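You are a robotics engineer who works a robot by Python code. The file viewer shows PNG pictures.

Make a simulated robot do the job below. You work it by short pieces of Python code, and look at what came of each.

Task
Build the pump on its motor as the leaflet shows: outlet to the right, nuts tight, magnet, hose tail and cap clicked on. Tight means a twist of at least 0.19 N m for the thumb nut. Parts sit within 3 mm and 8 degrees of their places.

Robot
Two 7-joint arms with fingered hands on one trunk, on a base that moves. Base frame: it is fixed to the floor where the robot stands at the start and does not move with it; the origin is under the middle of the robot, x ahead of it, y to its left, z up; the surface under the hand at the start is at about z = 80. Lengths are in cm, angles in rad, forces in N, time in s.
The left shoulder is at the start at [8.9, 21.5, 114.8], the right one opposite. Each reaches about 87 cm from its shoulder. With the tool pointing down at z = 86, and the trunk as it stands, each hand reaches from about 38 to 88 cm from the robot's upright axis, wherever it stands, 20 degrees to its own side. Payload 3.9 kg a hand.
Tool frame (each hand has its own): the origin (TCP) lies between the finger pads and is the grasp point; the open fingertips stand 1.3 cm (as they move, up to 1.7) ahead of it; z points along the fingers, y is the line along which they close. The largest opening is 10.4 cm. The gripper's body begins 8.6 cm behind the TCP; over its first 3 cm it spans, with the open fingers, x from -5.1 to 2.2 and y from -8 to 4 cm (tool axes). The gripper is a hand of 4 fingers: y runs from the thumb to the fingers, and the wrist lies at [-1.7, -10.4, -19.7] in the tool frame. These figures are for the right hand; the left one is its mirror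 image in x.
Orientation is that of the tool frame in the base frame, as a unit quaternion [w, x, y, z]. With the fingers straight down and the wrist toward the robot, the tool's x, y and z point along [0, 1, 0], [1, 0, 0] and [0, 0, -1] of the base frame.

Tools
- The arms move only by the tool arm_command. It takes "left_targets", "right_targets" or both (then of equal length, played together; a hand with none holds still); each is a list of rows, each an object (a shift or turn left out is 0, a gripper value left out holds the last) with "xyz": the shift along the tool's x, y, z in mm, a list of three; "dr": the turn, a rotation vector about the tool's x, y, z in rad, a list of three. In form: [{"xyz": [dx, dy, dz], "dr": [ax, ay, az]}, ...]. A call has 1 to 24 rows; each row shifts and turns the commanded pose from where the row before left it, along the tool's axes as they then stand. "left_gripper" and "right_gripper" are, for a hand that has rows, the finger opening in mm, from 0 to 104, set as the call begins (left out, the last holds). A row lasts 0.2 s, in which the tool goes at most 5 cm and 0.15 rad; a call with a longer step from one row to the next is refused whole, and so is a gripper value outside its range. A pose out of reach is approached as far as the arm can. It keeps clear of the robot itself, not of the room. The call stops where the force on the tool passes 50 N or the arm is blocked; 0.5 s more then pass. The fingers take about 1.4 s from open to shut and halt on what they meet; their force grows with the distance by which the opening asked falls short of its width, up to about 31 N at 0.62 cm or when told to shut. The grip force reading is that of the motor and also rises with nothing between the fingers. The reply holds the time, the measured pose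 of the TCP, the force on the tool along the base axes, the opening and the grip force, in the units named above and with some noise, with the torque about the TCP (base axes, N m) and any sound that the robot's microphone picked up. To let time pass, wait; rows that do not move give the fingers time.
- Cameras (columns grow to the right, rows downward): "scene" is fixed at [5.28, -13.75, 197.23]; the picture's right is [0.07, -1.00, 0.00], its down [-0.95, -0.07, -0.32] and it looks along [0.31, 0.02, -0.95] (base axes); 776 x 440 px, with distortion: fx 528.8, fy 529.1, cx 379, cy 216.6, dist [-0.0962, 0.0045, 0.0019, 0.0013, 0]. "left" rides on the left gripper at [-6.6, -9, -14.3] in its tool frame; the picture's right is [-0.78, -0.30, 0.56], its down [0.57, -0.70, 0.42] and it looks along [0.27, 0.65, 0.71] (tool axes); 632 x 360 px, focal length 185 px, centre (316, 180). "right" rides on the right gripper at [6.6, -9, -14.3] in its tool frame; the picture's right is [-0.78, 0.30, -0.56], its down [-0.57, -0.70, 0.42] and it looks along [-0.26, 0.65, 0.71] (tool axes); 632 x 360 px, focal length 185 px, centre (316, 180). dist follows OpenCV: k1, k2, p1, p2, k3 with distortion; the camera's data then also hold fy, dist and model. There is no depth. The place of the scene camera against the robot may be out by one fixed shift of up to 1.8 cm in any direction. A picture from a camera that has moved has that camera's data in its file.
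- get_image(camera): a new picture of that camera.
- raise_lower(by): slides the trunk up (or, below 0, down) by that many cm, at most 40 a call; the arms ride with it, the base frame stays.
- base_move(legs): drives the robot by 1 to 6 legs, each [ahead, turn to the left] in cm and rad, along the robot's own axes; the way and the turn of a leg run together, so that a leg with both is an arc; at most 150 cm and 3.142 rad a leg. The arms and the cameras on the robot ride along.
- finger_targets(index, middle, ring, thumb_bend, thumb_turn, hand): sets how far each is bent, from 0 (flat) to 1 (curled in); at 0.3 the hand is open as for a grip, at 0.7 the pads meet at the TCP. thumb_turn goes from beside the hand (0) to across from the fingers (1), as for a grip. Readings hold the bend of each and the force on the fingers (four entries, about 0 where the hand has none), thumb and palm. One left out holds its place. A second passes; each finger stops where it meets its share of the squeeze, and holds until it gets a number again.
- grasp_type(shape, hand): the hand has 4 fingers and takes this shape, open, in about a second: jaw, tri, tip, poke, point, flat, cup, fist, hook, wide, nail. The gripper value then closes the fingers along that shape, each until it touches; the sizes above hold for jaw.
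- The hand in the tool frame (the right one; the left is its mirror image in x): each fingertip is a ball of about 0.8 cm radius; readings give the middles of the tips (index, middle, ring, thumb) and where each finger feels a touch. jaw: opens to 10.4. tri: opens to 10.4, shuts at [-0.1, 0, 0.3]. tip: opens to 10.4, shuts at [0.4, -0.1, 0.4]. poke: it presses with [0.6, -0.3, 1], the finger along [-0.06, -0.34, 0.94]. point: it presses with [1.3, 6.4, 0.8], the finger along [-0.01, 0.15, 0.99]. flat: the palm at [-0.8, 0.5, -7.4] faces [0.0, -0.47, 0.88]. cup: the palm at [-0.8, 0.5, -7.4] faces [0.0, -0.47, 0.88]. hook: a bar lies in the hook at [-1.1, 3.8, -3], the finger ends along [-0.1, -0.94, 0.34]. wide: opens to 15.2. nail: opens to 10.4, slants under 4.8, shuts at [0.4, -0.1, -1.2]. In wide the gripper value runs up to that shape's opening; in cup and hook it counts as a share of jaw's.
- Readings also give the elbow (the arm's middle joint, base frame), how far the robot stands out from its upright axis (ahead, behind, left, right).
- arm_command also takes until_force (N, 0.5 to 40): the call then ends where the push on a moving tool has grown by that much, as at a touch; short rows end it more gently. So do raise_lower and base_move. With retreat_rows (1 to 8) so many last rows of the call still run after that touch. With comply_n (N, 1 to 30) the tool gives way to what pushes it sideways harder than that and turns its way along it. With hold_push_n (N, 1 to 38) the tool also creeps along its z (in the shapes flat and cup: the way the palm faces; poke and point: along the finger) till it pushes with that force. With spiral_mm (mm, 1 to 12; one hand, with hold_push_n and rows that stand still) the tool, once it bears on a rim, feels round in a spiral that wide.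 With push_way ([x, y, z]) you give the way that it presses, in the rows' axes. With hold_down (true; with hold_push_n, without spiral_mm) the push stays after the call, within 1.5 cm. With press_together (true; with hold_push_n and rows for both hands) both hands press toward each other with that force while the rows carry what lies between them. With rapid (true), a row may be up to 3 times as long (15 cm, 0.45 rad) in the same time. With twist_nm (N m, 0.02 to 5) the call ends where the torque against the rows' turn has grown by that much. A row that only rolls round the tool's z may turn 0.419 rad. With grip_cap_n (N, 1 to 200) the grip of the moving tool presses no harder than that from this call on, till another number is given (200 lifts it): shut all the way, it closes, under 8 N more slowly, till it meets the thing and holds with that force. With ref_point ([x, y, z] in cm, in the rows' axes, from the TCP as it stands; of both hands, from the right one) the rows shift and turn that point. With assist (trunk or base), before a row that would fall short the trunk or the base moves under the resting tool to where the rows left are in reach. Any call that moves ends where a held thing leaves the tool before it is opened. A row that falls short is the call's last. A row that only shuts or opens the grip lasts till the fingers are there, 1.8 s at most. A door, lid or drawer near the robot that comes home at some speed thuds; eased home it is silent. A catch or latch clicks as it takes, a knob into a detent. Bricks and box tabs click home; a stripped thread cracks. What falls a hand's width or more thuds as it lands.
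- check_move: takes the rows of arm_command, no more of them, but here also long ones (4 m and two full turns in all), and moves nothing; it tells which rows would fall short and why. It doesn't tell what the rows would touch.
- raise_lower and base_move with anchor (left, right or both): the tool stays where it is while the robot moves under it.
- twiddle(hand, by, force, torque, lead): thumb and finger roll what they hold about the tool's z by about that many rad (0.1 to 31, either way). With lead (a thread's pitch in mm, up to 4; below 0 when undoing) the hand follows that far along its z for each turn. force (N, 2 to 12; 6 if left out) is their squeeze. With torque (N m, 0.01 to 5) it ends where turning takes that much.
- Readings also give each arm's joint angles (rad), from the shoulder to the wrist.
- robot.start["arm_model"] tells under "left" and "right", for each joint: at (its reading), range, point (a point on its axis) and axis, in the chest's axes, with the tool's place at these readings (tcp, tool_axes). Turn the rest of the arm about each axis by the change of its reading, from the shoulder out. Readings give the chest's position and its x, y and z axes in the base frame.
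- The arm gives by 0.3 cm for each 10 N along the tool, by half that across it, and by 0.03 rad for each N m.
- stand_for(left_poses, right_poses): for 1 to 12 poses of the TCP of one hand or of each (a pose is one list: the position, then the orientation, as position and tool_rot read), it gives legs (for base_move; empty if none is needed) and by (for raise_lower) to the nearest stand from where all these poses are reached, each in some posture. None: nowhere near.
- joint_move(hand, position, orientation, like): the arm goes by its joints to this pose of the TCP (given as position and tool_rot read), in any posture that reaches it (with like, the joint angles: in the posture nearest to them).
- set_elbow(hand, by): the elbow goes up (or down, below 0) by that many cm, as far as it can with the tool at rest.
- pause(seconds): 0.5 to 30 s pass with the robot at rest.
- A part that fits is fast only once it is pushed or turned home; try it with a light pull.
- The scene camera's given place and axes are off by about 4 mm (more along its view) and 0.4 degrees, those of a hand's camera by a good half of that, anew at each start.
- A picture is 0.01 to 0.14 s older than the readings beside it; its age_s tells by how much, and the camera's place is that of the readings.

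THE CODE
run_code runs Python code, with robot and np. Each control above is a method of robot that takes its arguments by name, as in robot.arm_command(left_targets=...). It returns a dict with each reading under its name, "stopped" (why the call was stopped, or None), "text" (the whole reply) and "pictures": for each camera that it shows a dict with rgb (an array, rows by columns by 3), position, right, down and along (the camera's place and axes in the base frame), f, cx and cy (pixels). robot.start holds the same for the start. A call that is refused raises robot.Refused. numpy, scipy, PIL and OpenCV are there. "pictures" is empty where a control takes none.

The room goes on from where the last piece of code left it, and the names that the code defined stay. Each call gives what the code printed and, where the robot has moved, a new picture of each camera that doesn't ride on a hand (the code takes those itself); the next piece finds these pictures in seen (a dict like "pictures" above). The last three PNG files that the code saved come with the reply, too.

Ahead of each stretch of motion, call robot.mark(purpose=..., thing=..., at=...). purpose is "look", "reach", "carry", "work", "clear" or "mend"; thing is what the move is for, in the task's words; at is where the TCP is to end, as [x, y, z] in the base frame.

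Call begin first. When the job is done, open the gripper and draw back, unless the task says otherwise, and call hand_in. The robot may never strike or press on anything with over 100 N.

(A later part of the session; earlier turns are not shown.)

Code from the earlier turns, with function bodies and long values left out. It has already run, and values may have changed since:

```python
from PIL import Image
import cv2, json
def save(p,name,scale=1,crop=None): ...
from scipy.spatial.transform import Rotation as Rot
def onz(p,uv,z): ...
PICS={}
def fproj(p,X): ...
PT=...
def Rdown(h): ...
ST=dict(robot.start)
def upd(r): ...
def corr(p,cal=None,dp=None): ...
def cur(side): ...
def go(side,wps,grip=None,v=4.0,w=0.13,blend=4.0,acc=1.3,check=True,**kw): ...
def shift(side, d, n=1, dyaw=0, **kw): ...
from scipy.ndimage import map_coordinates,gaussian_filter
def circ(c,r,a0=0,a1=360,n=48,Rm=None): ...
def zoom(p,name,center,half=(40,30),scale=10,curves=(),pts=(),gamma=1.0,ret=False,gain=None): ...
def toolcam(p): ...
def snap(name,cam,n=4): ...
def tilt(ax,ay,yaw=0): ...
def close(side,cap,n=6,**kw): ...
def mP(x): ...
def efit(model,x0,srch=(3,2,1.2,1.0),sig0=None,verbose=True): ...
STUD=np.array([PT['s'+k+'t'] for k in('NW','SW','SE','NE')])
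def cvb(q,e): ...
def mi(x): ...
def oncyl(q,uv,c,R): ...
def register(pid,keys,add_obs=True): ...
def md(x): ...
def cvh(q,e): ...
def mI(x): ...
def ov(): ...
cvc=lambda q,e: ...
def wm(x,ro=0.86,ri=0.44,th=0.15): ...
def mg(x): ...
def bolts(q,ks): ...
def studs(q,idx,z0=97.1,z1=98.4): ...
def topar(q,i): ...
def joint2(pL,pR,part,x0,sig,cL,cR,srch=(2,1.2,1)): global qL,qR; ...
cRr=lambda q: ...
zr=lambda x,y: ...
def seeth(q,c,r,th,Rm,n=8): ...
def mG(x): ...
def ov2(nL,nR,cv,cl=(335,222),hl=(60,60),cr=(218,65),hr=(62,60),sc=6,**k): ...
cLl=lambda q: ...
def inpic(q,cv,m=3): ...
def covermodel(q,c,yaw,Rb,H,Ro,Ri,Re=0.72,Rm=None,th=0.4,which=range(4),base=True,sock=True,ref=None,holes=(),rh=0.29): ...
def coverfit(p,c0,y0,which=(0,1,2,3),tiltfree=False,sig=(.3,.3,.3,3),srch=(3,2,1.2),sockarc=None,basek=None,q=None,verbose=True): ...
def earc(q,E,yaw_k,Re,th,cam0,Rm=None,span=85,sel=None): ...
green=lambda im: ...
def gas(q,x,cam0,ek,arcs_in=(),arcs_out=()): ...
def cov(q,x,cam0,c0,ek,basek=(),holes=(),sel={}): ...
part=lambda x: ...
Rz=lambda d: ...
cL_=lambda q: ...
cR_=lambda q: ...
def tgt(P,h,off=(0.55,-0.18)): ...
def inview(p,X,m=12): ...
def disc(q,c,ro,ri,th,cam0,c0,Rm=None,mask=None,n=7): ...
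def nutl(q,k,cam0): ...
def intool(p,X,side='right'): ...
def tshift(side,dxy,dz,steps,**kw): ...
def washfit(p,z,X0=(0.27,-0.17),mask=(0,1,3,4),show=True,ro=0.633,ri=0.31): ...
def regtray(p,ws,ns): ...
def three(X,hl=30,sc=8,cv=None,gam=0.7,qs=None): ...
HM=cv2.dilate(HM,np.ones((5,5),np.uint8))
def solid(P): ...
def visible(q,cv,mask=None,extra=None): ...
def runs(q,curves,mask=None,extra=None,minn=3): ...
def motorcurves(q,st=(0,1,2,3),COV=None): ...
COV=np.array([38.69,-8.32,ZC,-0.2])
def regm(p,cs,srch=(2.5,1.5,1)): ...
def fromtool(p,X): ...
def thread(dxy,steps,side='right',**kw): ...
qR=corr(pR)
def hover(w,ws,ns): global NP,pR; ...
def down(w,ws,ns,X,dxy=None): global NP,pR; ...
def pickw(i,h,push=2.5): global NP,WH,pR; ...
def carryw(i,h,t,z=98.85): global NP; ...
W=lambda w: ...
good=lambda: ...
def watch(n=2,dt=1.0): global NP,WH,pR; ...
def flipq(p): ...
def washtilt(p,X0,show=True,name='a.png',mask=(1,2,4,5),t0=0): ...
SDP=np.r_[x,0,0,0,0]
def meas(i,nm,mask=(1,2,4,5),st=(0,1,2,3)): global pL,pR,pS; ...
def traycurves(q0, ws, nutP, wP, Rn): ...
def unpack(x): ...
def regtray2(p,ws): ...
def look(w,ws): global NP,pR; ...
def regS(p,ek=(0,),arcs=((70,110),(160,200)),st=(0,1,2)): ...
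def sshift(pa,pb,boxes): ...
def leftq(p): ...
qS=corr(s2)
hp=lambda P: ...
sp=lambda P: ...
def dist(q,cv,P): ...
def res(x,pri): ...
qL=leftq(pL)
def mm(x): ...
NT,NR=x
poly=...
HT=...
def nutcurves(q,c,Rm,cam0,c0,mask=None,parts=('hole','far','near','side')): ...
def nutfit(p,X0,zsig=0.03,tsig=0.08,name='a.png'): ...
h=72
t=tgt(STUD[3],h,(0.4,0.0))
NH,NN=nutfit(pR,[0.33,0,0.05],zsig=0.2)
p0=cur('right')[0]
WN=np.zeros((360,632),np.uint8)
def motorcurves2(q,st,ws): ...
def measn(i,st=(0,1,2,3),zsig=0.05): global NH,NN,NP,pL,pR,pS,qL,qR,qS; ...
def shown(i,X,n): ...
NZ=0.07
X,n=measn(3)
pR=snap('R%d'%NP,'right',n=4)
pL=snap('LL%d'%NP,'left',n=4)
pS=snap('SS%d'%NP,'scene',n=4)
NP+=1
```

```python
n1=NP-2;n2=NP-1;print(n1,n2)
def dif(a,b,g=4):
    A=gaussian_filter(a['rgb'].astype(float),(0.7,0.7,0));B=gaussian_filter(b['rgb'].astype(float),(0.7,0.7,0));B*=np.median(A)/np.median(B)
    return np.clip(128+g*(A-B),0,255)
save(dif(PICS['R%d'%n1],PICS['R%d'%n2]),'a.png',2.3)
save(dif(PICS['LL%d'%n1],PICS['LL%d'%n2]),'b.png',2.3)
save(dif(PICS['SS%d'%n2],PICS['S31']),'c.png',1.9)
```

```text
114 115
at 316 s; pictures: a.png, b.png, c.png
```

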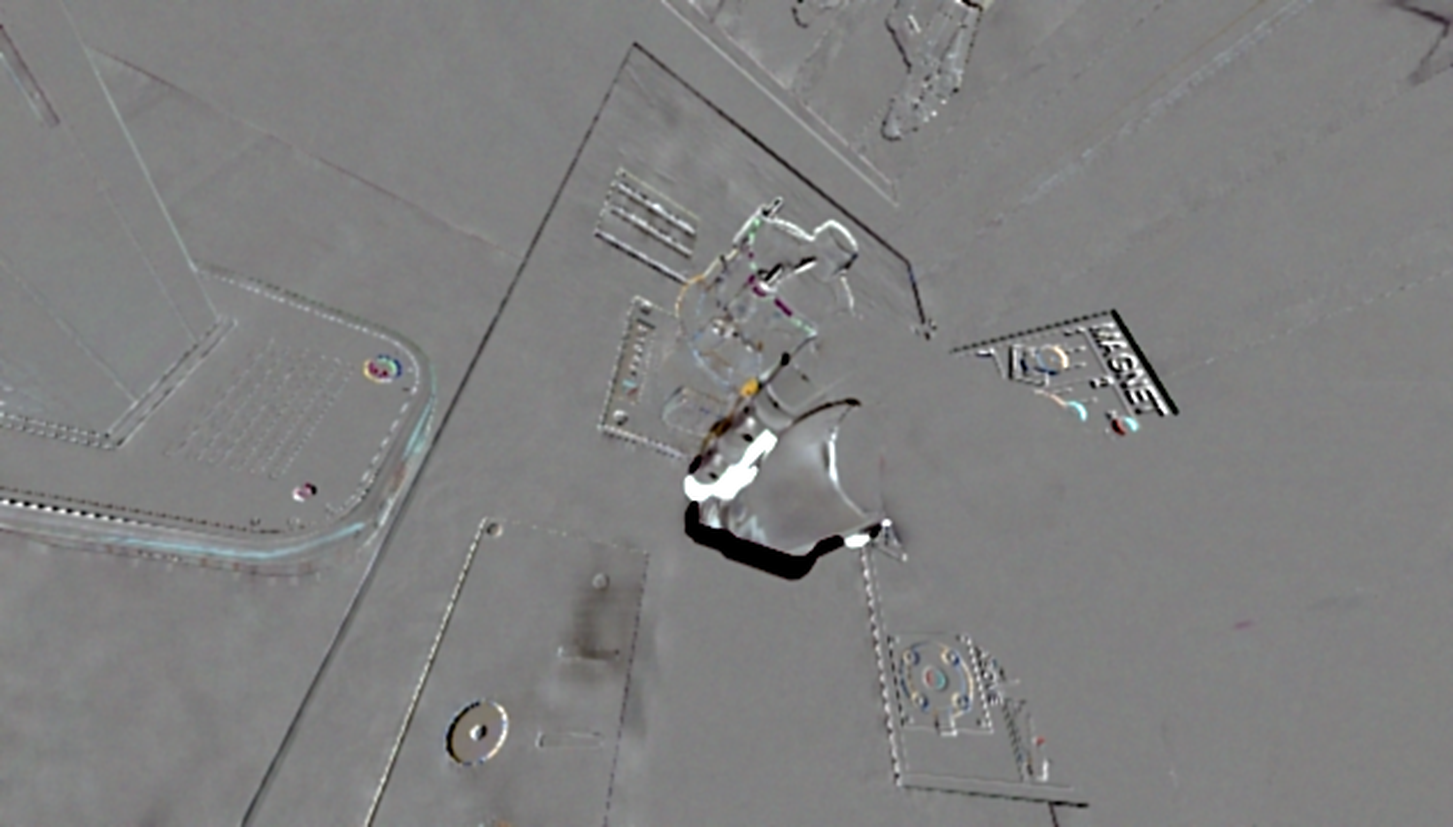

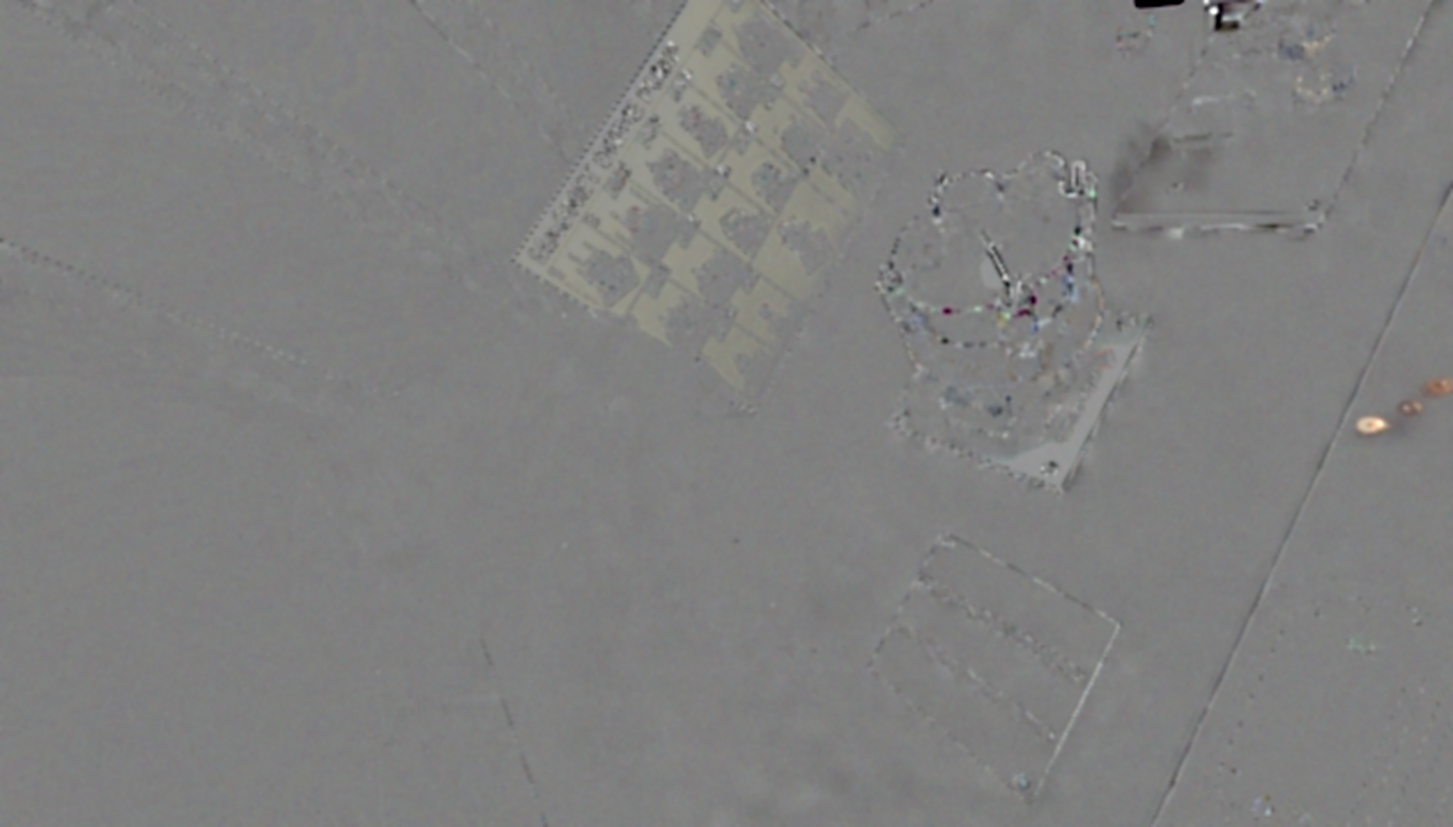

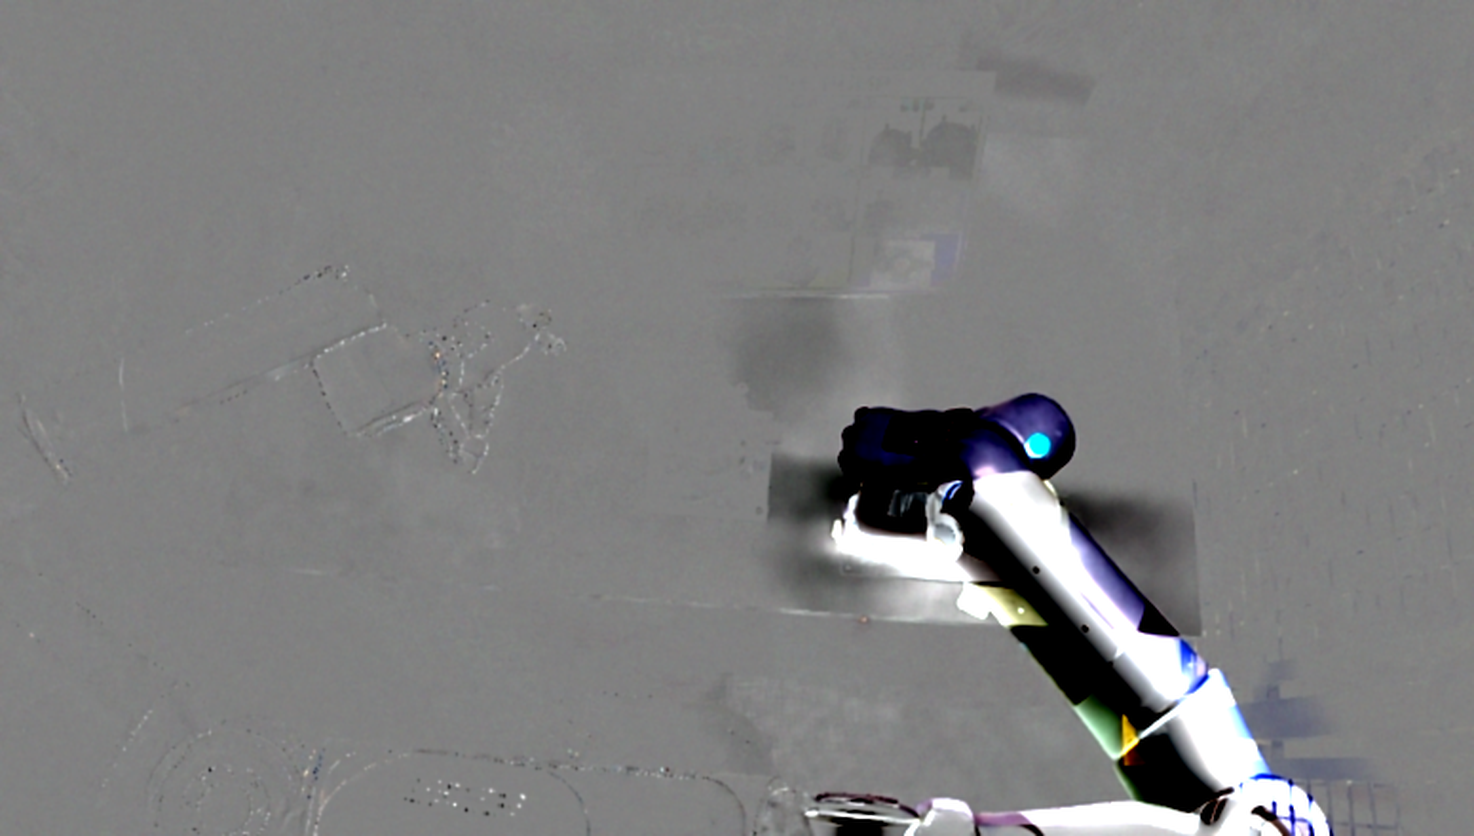

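```python
pR=snap('R%d'%NP,'right',n=8);pL=snap('LL%d'%NP,'left',n=8);pS=snap('SS%d'%NP,'scene',n=12);NP+=1
print(ST['clock'])
save(dif(pS,PICS['S31'],6)[290:440,330:620],'a.png',5)
save(np.vstack([np.array(Image.fromarray(PICS[k]['rgb'].astype(np.uint8)).crop((400,305,520,365)).resize((1200,600),Image.BICUBIC))[100:400] for k in('SS114','SS115','SS116')]),'b.png')
qL=leftq(PICS['LL114'])
for u in[(1438/2.3,387/2.3),(1410/2.3,408/2.3),(1370/2.3,425/2.3)]: print([onz(qL,u,z).round(1) for z in(60,40,20,1)])
print(onz(corr(pS),(454.2,326.3),1.0))
save(pL,'c.png',2.3)
```

```text
312.7
left shift [ 0.01 -0.08]
[array([ 14.8, -26.6,  60. ]), array([ 10.4, -39.1,  40. ]), array([  5.9, -51.5,  20. ]), array([  1.7, -63.3,   1. ])]
[array([ 15.6, -24.2,  60. ]), array([ 11.5, -35.8,  40. ]), array([  7.3, -47.5,  20. ]), array([  3.4, -58.5,   1. ])]
[array([ 17.1, -21.9,  60. ]), array([ 13.5, -32.8,  40. ]), array([  9.8, -43.6,  20. ]), array([  6.4, -53.9,   1. ])]
[ 31.454 -37.688   1.   ]
at 316 s; pictures: a.png, b.png, c.png
```

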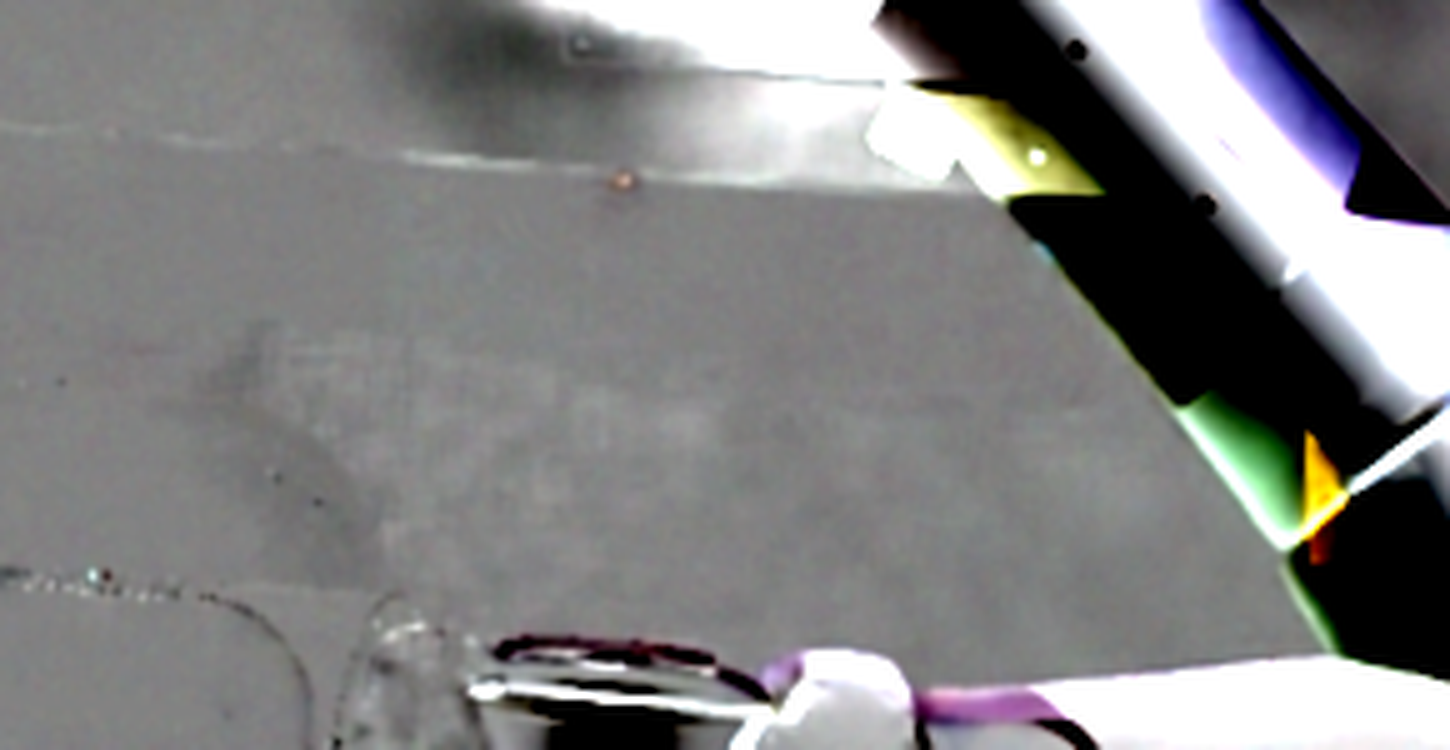

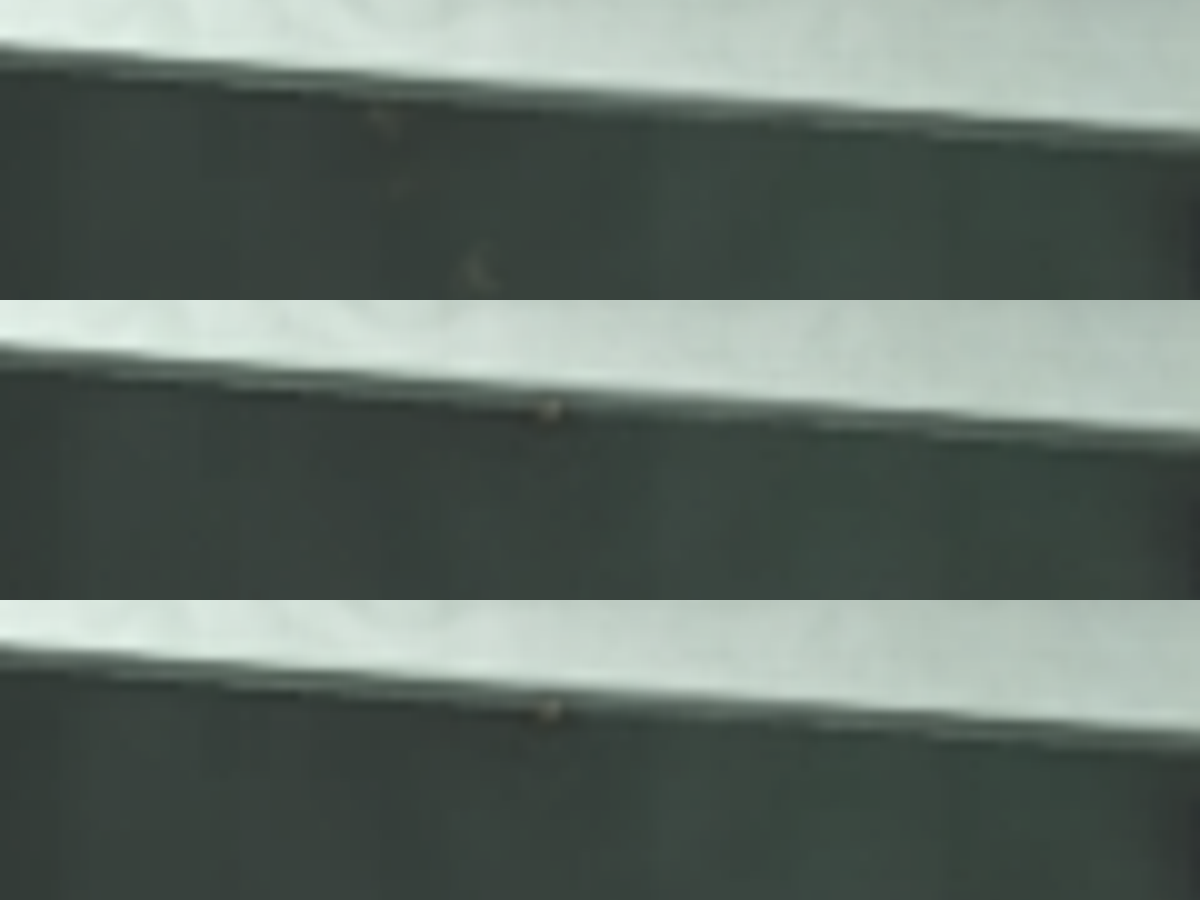

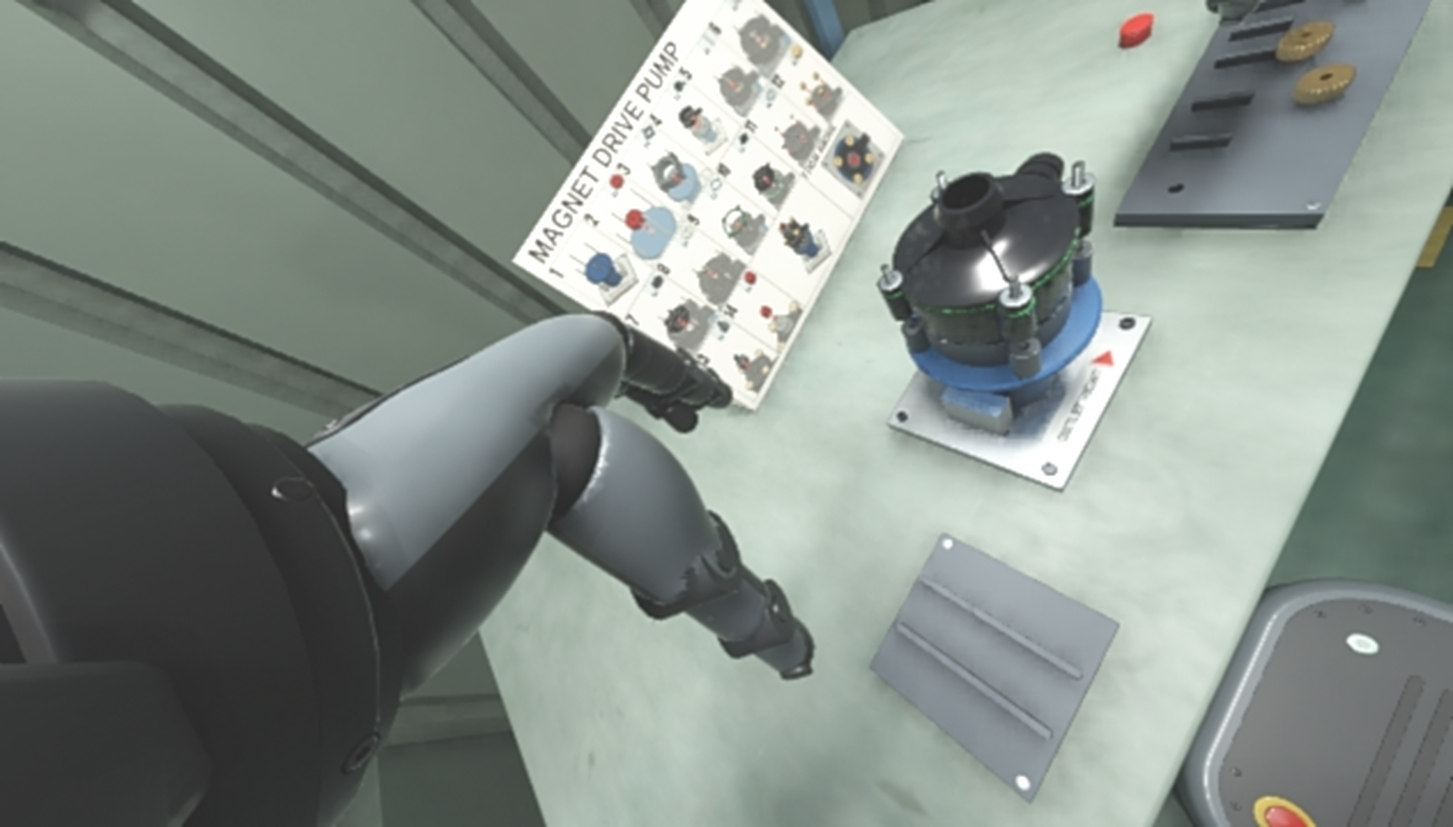

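```python
print(robot.start['text'])
print({k:v for k,v in ST.items() if not k.startswith(('left_','right_','text'))})
def quat(Rm):
    x,y,z,w=Rot.from_matrix(Rm).as_quat();return [float(w),float(x),float(y),float(z)]
for h in(0,45,90):
    try: print(h,robot.stand_for(right_poses=[[32,-37.7,1.6,*quat(Rdown(h))]])['text'])
    except Exception as e: print(h,e)
```

```text
d one', 'clock': 312.7, 'trunk travel left (down, up)': [-67.7, 26.3], 'robot x, y, heading': [-10.14, -0.23, 0.0], 'stands out': [56.3, 23.5, 53.0, 58.0], 'chest position': [-10.09, -0.11, 122.35], 'chest axes': [[1.0, 0.0001, 0.0017], [-0.0001, 1.0, 0.0007], [-0.0017, -0.0007, 1.0]], 'pictures': {'scene': {'position': array([  5.28, -13.75, 197.23]), 'right': array([ 0.074, -0.997,  0.   ]), 'down': array([-0.946, -0.07 , -0.316]), 'along': array([ 0.315,  0.023, -0.949]), 'f': 528.8, 'cx': 379.0, 'cy': 216.6, 'fy': 529.1, 'dist': array([-0.096,  0.004,  0.002,  0.001,  0.   ]), 'model': 'radial', 'age_s': 0.123, 'rgb': array([[[140, 148, 140],
        [142, 150, 142],
        [140, 148, 140],
        ...,
        [ 64,  68,  63],
        [ 66,  69,  63],
        [ 65,  68,  60]],

       [[141, 149, 141],
        [142, 150, 142],
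        [140, 148, 140],
        ...,
        [ 64,  68,  60],
        [ 63,  66,  55],
        [ 66,  68,  52]],

       [[141, 148, 141],
        [142, 148, 140],
        [143, 150, 141],
        ...,
        [ 61,  65,  52],
        [ 70,  71,  51],
        [112, 111,  82]],

       ...,

       [[ 73,  82,  74],
        [ 74,  82,  74],
        [ 75,  83,  75],
        ...,
        [ 62,  67,  47],
        [ 57,  62,  44],
        [ 44,  49,  32]],

       [[ 74,  83,  75],
        [ 75,  83,  76],
        [ 76,  83,  75],
        ...,
        [120, 124,  89],
        [125, 129,  95],
        [121, 124,  92]],

       [[ 75,  83,  77],
        [ 75,  82,  76],
        [ 75,  82,  75],
        ...,
        [116, 119,  76],
        [117, 120,  78],
        [115, 118,  76]]], shape=(440, 776, 3), dtype=uint8)}, 'right': {'position': array([ 31.13, -38.79, 133.45]), 'right': array([ 0.297, -0.776,  0.557]), 'down': array([-0.701, -0.573, -0.425]), 'along': array([ 0.649, -0.264, -0.713]), 'f': 185.2, 'cx': 316.0, 'cy': 180.0, 'age_s': 0.115, 'rgb': array([[[179, 203, 196],
        [180, 204, 197],
        [179, 204, 197],
        ...,
        [ 82,  93,  91],
        [ 82,  93,  91],
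        [ 81,  93,  90]],

       [[182, 206, 199],
        [181, 205, 199],
        [183, 208, 202],
        ...,
        [ 81,  93,  90],
        [ 82,  94,  91],
        [ 82,  94,  91]],

       [[183, 208, 201],
        [184, 209, 202],
        [184, 209, 203],
        ...,
        [ 80,  93,  89],
        [ 80,  93,  89],
        [ 80,  93,  89]],

       ...,

       [[110, 119, 122],
        [110, 119, 122],
        [110, 119, 123],
        ...,
        [ 32,  33,  35],
        [ 33,  34,  35],
        [ 33,  34,  35]],

       [[110, 119, 122],
        [108, 117, 121],
        [110, 118, 123],
        ...,
        [ 31,  33,  34],
        [ 33,  34,  35],
        [ 33,  35,  36]],

       [[111, 119, 124],
        [109, 118, 122],
        [110, 118, 122],
        ...,
        [ 33,  35,  36],
        [ 34,  35,  37],
        [ 31,  34,  35]]], shape=(360, 632, 3), dtype=uint8)}, 'left': {'position': array([ 53.17,  -7.71, 135.97]), 'right': array([-0.295, -0.776, -0.557]), 'down': array([-0.702,  0.572, -0.425]), 'along': array([ 0.648,  0.265, -0.714]), 'f': 185.2, 'cx': 316.0, 'cy': 180.0, 'age_s': 0.11, 'rgb': array([[[120, 127, 126],
        [ 93, 100,  99],
        [ 79,  84,  84],
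        ...,
        [ 84,  92,  80],
        [ 84,  92,  80],
        [ 82,  90,  78]],

       [[161, 169, 167],
        [149, 157, 154],
        [138, 145, 143],
        ...,
        [ 84,  91,  80],
        [ 85,  93,  81],
        [ 84,  91,  80]],

       [[199, 207, 204],
        [185, 193, 189],
        [170, 178, 175],
        ...,
        [ 86,  93,  82],
        [ 86,  93,  81],
        [ 84,  91,  80]],

       ...,

       [[ 49,  49,  48],
        [ 48,  48,  47],
        [ 48,  49,  48],
        ...,
        [204, 217, 205],
        [206, 218, 207],
        [206, 218, 206]],

       [[ 49,  50,  49],
        [ 48,  49,  48],
        [ 51,  51,  50],
        ...,
        [205, 217, 207],
        [205, 217, 206],
        [206, 218, 207]],

       [[ 49,  49,  49],
        [ 48,  49,  49],
        [ 48,  48,  49],
        ...,
        [204, 216, 206],
        [204, 216, 206],
        [204, 216, 205]]], shape=(360, 632, 3), dtype=uint8)}}, 'arm_model': {'left': {'at': [1.90171, 0.68923, -1.04685, 1.08437, -1.83434, 1.61897, -2.36475], 'range': [[-1.15192, 2.96706], [-0.40143, 2.56563], [-2.56563, 2.56563], [0.03491, 2.51327], [-2.86234, 2.86234], [-2.00713, 2.00713], [-3.00197, 3.00197]], 'point': [[6.98, 15.37, 0.01], [8.92, 21.52, 2.61], [16.51, 23.89, 6.07], [34.66, 26.64, 15.1], [42.65, 21.03, 20.81], [51.72, 0.42, 29.05], [55.03, 0.42, 24.65]], 'axis': [[0.0001, -0.9554, -0.2954], [-0.3251, -0.2793, 0.9035], [-0.8749, -0.2738, -0.3995], [0.4611, -0.2186, -0.86], [-0.5399, 0.7001, -0.4674], [0.5598, 0.7133, 0.4218], [-0.6019, 0.0001, 0.7986]], 'slides': [False, False, False, False, False, False, False], 'tcp': [62.16, -1.27, 9.39], 'tool_axes': [[0.0, 1.0, -0.0002], [1.0, 0.0, 0.0001], [0.0001, -0.0002, -1.0]]}, 'right': {'at': [-0.07295, 1.45578, 0.96901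, 2.05862, 1.6242, -1.82701, 0.39322], 'range': [[-1.15192, 2.96706], [-0.40143, 2.56563], [-2.56563, 2.56563], [0.03491, 2.51327], [-2.86234, 2.86234], [-2.00713, 2.00713], [-3.00197, 3.00197]], 'point': [[6.98, -15.34, 0.01], [6.83, -22.29, 0.02], [6.58, -30.9, -0.97], [7.83, -51.32, -0.95], [14.73, -50.04, 7.91], [29.62, -47.14, 26.48], [32.93, -47.14, 22.09]], 'axis': [[-0.0001, -0.9553, 0.2957], [-0.9973, 0.0216, 0.0695], [-0.0294, -0.9931, -0.1136], [-0.7844, -0.0475, 0.6184], [0.561, 0.3708, 0.7401], [0.306, -0.9237, 0.2308], [0.6019, -0.0001, -0.7986]], 'slides': [False, False, False, False, False, False, False], 'tcp': [40.07, -45.46, 6.83], 'tool_axes': [[-0.0001, 1.0, -0.0002], [1.0, 0.0001, 0.0001], [0.0001, -0.0002, -1.0]]}}, "right joints allow a turn about the tool's z of": [1.396, -2.967], 'stopped in row 7 (right hand)': 'the held thing left the tool; the commanded pose is now the measured one', 'heard': 'thud', "left joints allow a turn about the tool's z of": [0.175, -5.934], 'stopped in row 17 (left hand)': "the force on the tool changed by as much as was asked; the commanded pose now lies on the row's line, as far along as the tool got", 'stopped in row 15 (left hand)': "the force on the tool changed by as much as was asked; the commanded pose now lies on the row's line, as far along as the tool got", 'stopped in row 8 (right hand)': "the force on the tool changed by as much as was asked; the commanded pose now lies on the row's line, as far along as the tool got", 'stopped in row 3 (right hand)': 'the held thing left the tool; the commanded pose is now the measured one', 'stopped in row 11 (right hand)': "the force on the tool changed by as much as was asked; the commanded pose now lies on the row's line, as far along as the tool got", 'stopped in row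 5 (left hand)': "the force on the tool changed by as much as was asked; the commanded pose now lies on the row's line, as far along as the tool got", 'stopped in row 9 (left hand)': "the force on the tool changed by as much as was asked; the commanded pose now lies on the row's line, as far along as the tool got", 'stopped in row 10 (right hand)': "the force on the tool changed by as much as was asked; the commanded pose now lies on the row's line, as far along as the tool got", 'stopped in row 13 (right hand)': "the force on the tool changed by as much as was asked; the commanded pose now lies on the row's line, as far along as the tool got", 'stopped in row 5 (right hand)': "the force on the tool changed by as much as was asked; the commanded pose now lies on the row's line, as far along as the tool got", 'stopped in row 9 (right hand)': "the force on the tool changed by as much as was asked; the commanded pose now lies on the row's line, as far along as the tool got"}
0 legs: []
by: -60.0
45 legs: [[0.0, -0.785], [10.61, 0.0], [0.0, 0.785]]
by: -60.0
90 legs: [[0.0, -0.464], [16.77, 0.0], [0.0, 0.464]]
by: -60.0
at 316 s; pictures: scene
```

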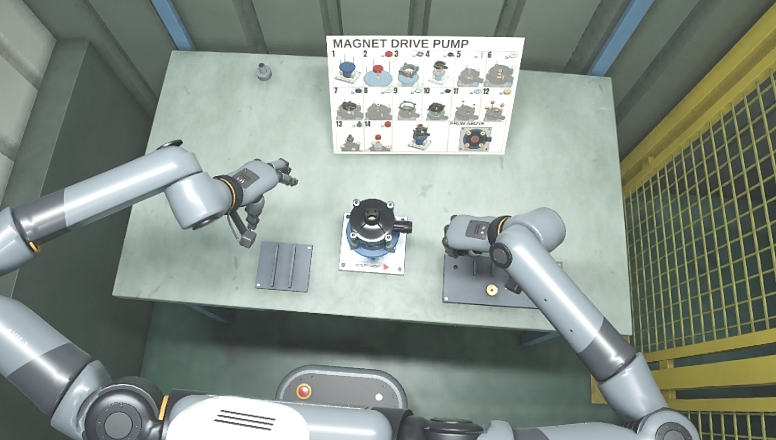

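```python
ST.pop('pictures',None)
NUT=['nut2','nut3','nut4']
h=78;t=tgt(PT['nut2'],h,(0.0,-0.05))
robot.mark(purpose='reach',thing='thumb nut',at=[*t,83.0])
upd(robot.grasp_type(shape='tri',hand='right'))
r=go('right',[(*t,90,h),(*t,85.2,h)],grip=34,blend=4)
pR=snap('R%d'%NP,'right',n=6);NP+=1
HM0=HM.copy()
def regnut(p,k,extra=()):
    # register on one nut (plus small marks), return its top centre in the tool frame
    q0=corr(p);cam0=q0['position']
    def mm(x):
        q=corr(p,None,x);q['_c']=1;out=nutcurves(q,PT[k],np.eye(3),cam0,PT[k],mask=(HT|HM,q0))
        for e,r_ in extra: out+=[(q,circ(PT[e],r_,0,340,12),{})]
        return out
    p['dp']=efit(mm,np.zeros(6),sig0=[.1]*3+[.002]*3,srch=(3,1.5,1),verbose=False);cv=mm(p['dp'])
    zoom(cv[0][0],'a.png',(300,222),half=(60,45),scale=10,gamma=0.7,curves=[c_[1] for c_ in cv]);return intool(p,PT[k])
X=regnut(pR,'nut2',[('screwBL',0.33),('nut3',0.25)]);print(X,ST['right_fingertips'])
```

```text
[right] t=318.4 p=[ 29.17 -35.2   85.18] h=78.2 zax=[-0.     0.005] F=[0.8, -0.5, -0.7] M=[-0.02, 0.02, 0.01] w=3.23 gf=0.0 ff=[0.0, 0.1, 0.1, 0.0, 0.0, 0.1]
   >> right joints allow a turn about the tool's z of: [0.524, -2.618]
a.png crop (240, 177) scale 10
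[ 0.049 -0.017  2.147] [[0.92, 2.38, 0.44], [-1.07, 2.35, 0.45], [-2.99, -0.7, -5.49], [-0.04, -2.51, 0.19]]
at 318 s; pictures: scene, a.png
```

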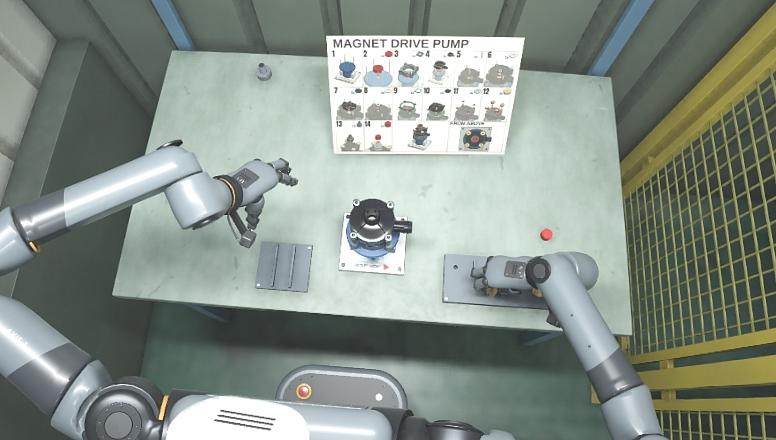

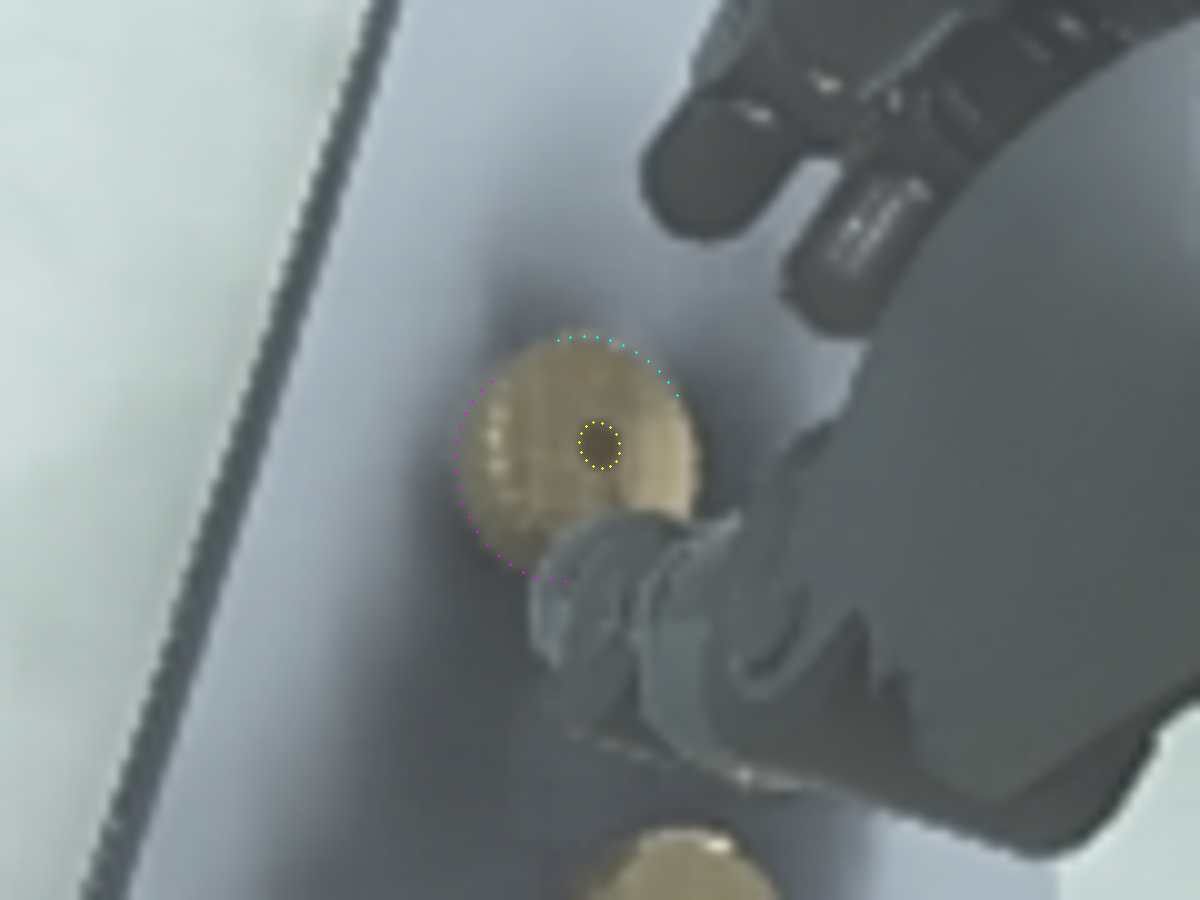

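```python
d=X[2]+0.12;z0=cur('right')[0][2]
r=tshift('right',(X[0]+0.15,X[1]-0.06),0,[d*0.25,d*0.55,d-0.55,d-0.3,d-0.15,d],until_force=2);print(z0-cur('right')[0][2],d)
r=close('right',8)
def watchn(n=2,dt=1.0):
    global NP,pR,NH,NN
    ims=[]
    for i in range(n+1):
        if i: upd(robot.pause(seconds=dt))
        pR=snap('R%d'%NP,'right',n=6);NP+=1;NH,NN=nutfit(pR,[-0.15,0.05,NZ],zsig=0.02,name=None);print(ST['clock'],NH,NN,ST.get('right_touch'),ST['right_finger forces'],ST['right_grip_width'])
        ims.append(zoom(toolcam(pR),'',(312,216),half=(24,24),scale=10,gamma=0.6,ret=True,curves=[circ(NH,NR,n=30)]))
    save(np.hstack(ims),'a.png')
NZ=X[2]-(z0-cur('right')[0][2]);print(NZ)
if min(np.array(ST['right_finger forces'])[[0,1,4]])>1:
    r=shift('right',[0,0,0.7],n=1);watchn(2,1.2)
```

```text
[right] t=320.0 p=[ 28.85 -35.26  82.9 ] h=78.1 zax=[-0.     0.005] F=[0.6, -0.6, -1.0] M=[0.01, 0.04, 0.04] w=3.47 gf=0.0 ff=[0.0, 0.0, 0.0, 0.1, 0.0, 0.0]
   >> right joints allow a turn about the tool's z of: [0.524, -2.618]
2.2800098899158883 2.267267708134548
[right] t=321.3 p=[ 28.85 -35.22  82.92] h=78.1 zax=[0.001 0.005] F=[0.09, -0.03, 0.41] M=[0.02, 0.0, -0.04] w=1.79 gf=6.1 ff=[1.1, 2.0, 0.0, 0.0, 3.1, 0.0]
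   touch [[0.46, 0.94, 0.39], [-0.8, 0.89, 0.39], None, [-0.14, -1.33, 0.23]]
   >> right joints allow a turn about the tool's z of: [0.524, -2.618]
   tips [[0.79, 1.47, 0.4], [-1.15, 1.37, 0.39], [-3.04, -0.76, -5.54], [0.06, -2.01, 0.25]]
-0.11413063363561271
[right] t=322.0 p=[ 28.89 -35.22  83.49] h=78.2 zax=[-0.001  0.004] F=[0.1, -0.4, 0.0] M=[0.01, 0.02, -0.03] w=1.6 gf=5.3 ff=[1.8, 3.3, 0.0, 0.1, 5.1, 0.0]
   touch [[0.53, 0.96, 0.42], [-0.65, 0.91, 0.32], None, [-0.09, -1.27, 0.25]]
   >> right joints allow a turn about the tool's z of: [0.524, -2.618]
322.0 [-0.244  0.028 -0.115] [-0.063 -0.011 -0.998] [[0.53, 0.96, 0.42], [-0.65, 0.91, 0.32], None, [-0.09, -1.27, 0.25]] [1.8, 3.3, 0.0, 0.1, 5.1, 0.0] 1.6
crop (288, 192) scale 10
323.2 [-0.242  0.028 -0.115] [-0.063 -0.008 -0.998] [[0.51, 0.99, 0.45], [-0.73, 0.89, 0.36], None, [-0.1, -1.31, 0.34]] [1.8, 3.3, 0.0, 0.0, 5.1, 0.0] 1.6
crop (288, 192) scale 10
324.4 [-0.245  0.029 -0.115] [-0.068 -0.009 -0.998] [[0.5, 0.98, 0.4], [-0.67, 0.85, 0.41], None, [-0.05, -1.35, 0.31]] [1.8, 3.4, 0.0, 0.0, 5.1, 0.0] 1.6
crop (288, 192) scale 10
at 324 s; pictures: scene, a.png
```

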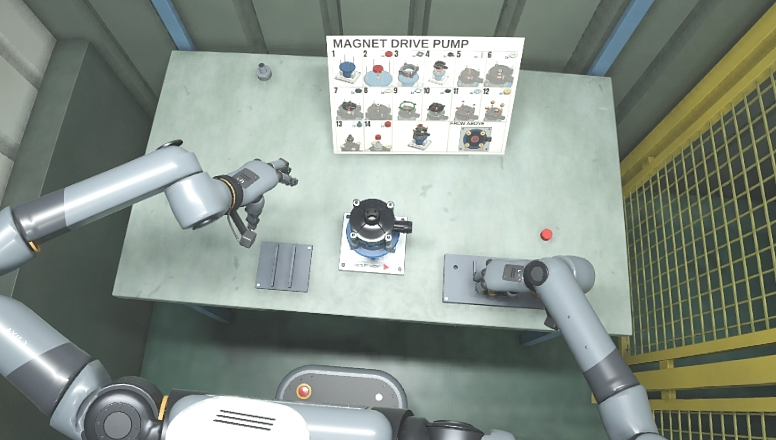

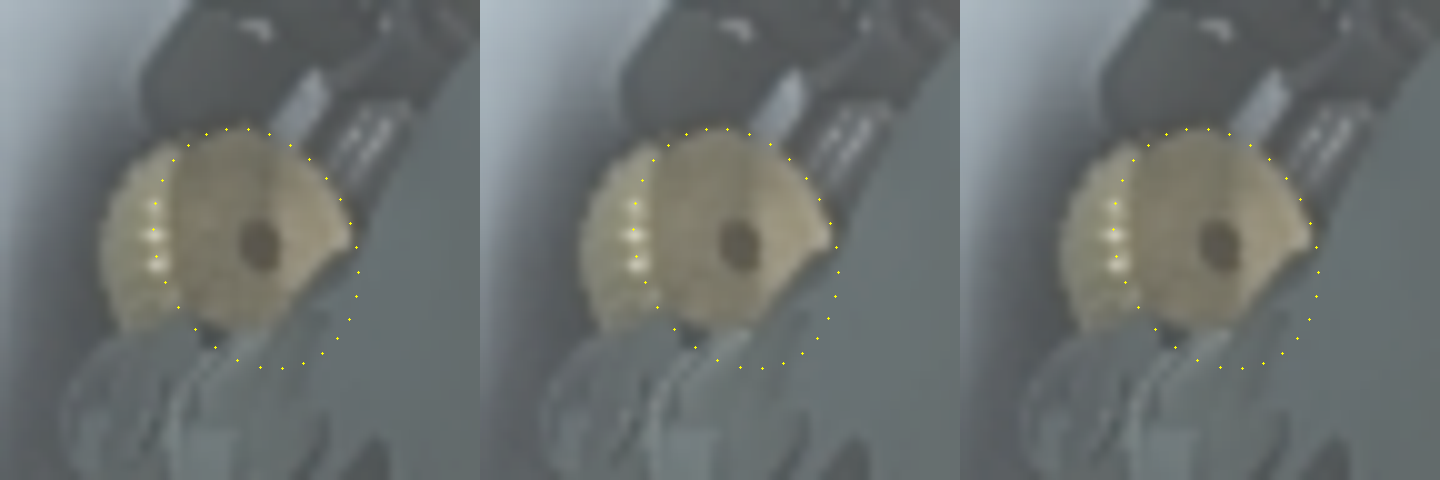

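```python
h=78;t=tgt(STUD[3],h,(-0.15,-0.1));p0=cur('right')[0]
robot.mark(purpose='carry',thing='thumb nut',at=[*t,100.1])
r=go('right',[(p0[0]+0.3,p0[1],87,78),(41,-27,91,78),(42.3,-21,103.5,78),(*t,103.5,h),(*t,100.7,h)],v=2.5,w=0.09,acc=0.5,blend=5)
WN=np.zeros((360,632),np.uint8);cv2.ellipse(WN,(311,216),(17,17),0,0,360,1,-1)
def measn(i,st=(0,1,2,3),zsig=0.03):
    global pR,pL,pS,NP,qL,qR,qS,NH,NN
    pR=snap('R%d'%NP,'right',n=6);pL=snap('LL%d'%NP,'left',n=6);pS=snap('SS%d'%NP,'scene',n=8);NP+=1;pS['dp']=SDP
    q0=corr(pR);cs=runs(q0,motorcurves(q0,st=st,COV=COV),HT|WN|HM);cvR=regm(pR,cs)
    NH,NN=nutfit(pR,[NH[0],NH[1],NZ],zsig=zsig,name=None);X=fromtool(pR,NH);n=fromtool(pR,NH+NN)-X
    print('dp',pR['dp'][:3].round(2),'tool',NH,'axis',n,'bottom off',X-n*1.53-STUD[i])
    qR=cvR[0][0];qL=leftq(pL);qS=corr(pS);qS['_c']=1
    return X,n
if not r['stopped']:
    X,n=measn(3);shown(3,X,n)
```

```text
[right] t=329.0 p=[ 42.01 -11.63 100.78] h=78.1 zax=[ 0.003 -0.005] F=[0.9, 0.2, -0.3] M=[0.0, 0.0, -0.02] w=1.78 gf=5.9 ff=[1.9, 3.7, 0.0, 0.0, 5.3, 0.0]
   touch [[0.49, 0.97, 0.45], [-0.73, 0.92, 0.46], None, [0.02, -1.35, 0.25]]
   >> right joints allow a turn about the tool's z of: [2.967, -2.793]
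dp [ 0.03 -0.02  0.04] tool [-0.209  0.018 -0.115] axis [ 0.015 -0.019  1.   ] bottom off [0.031 0.125 0.567]
left shift [-0.01 -0.07]
crop (284, 195) scale 10
crop (386, 49) scale 12
crop (378, 186) scale 20
at 329 s; pictures: scene, a.png
```

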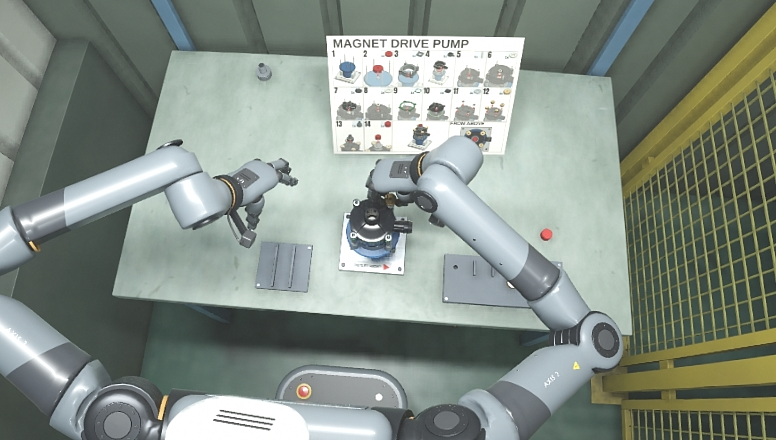

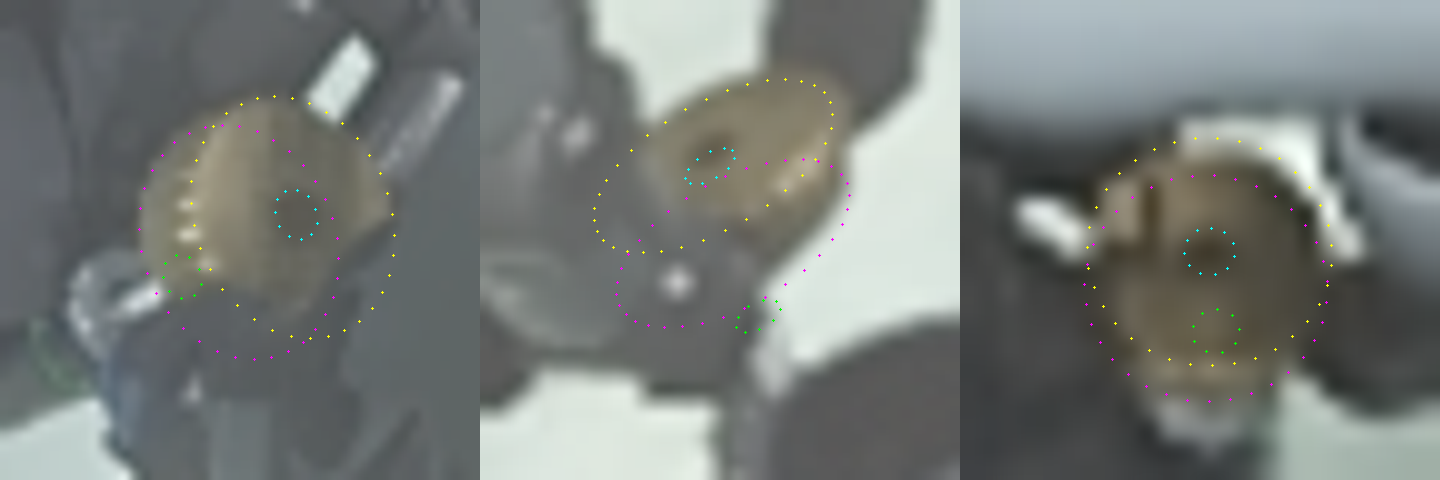

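```python
def nut3(i,X,n,Larcs=(),Sarcs=(),Lhole=True,Shole=True,ssig=True):
    X0=X.copy()
    def m(x):
        Rm=tilt(x[3],x[4]);c=x[:3];out=nutcurves(qR,c,Rm,qR['position'],X0,mask=(HT,qR))
        if Lhole: out+=[(qL,circ(c,0.25,0,340,12,Rm),{'thr':3})]
        if Shole: out+=[(qS,circ(c,0.25,0,340,8,Rm),{'thr':3})]
        for q,arcs in((qL,Larcs),(qS,Sarcs)):
            for a0,a1,dz in arcs: out+=[(q,circ(c+Rm[:,2]*dz,NR,a0,a1,10,Rm),{})]
        return out
    x=efit(m,[*X0,-n[1],n[0]],sig0=[.15,.15,.15,.08,.08],srch=(2,1.5,1));n=tilt(x[3],x[4])[:,2];X=x[:3]
    print('axis',n,'bottom off',X-n*1.53-STUD[i]);shown(i,X,n);return X,n
X,n=nut3(3,X,n,Larcs=[(-50,-10,0),(-135,-100,0),(165,215,-NT)],Sarcs=[(-45,15,0),(140,220,-NT)])
```

```text
fit [ 42.103 -11.744 100.966   0.032   0.026] sd [0.018 0.019 0.018 0.028 0.026] med px 0.21 n [12, 8, 11, 12, 8, 6, 10, 10, 9, 7]
axis [ 0.026 -0.032  0.999] bottom off [-0.037  0.112  0.695]
crop (284, 195) scale 10
crop (387, 48) scale 12
crop (378, 186) scale 20
at 329 s; pictures: a.png
```

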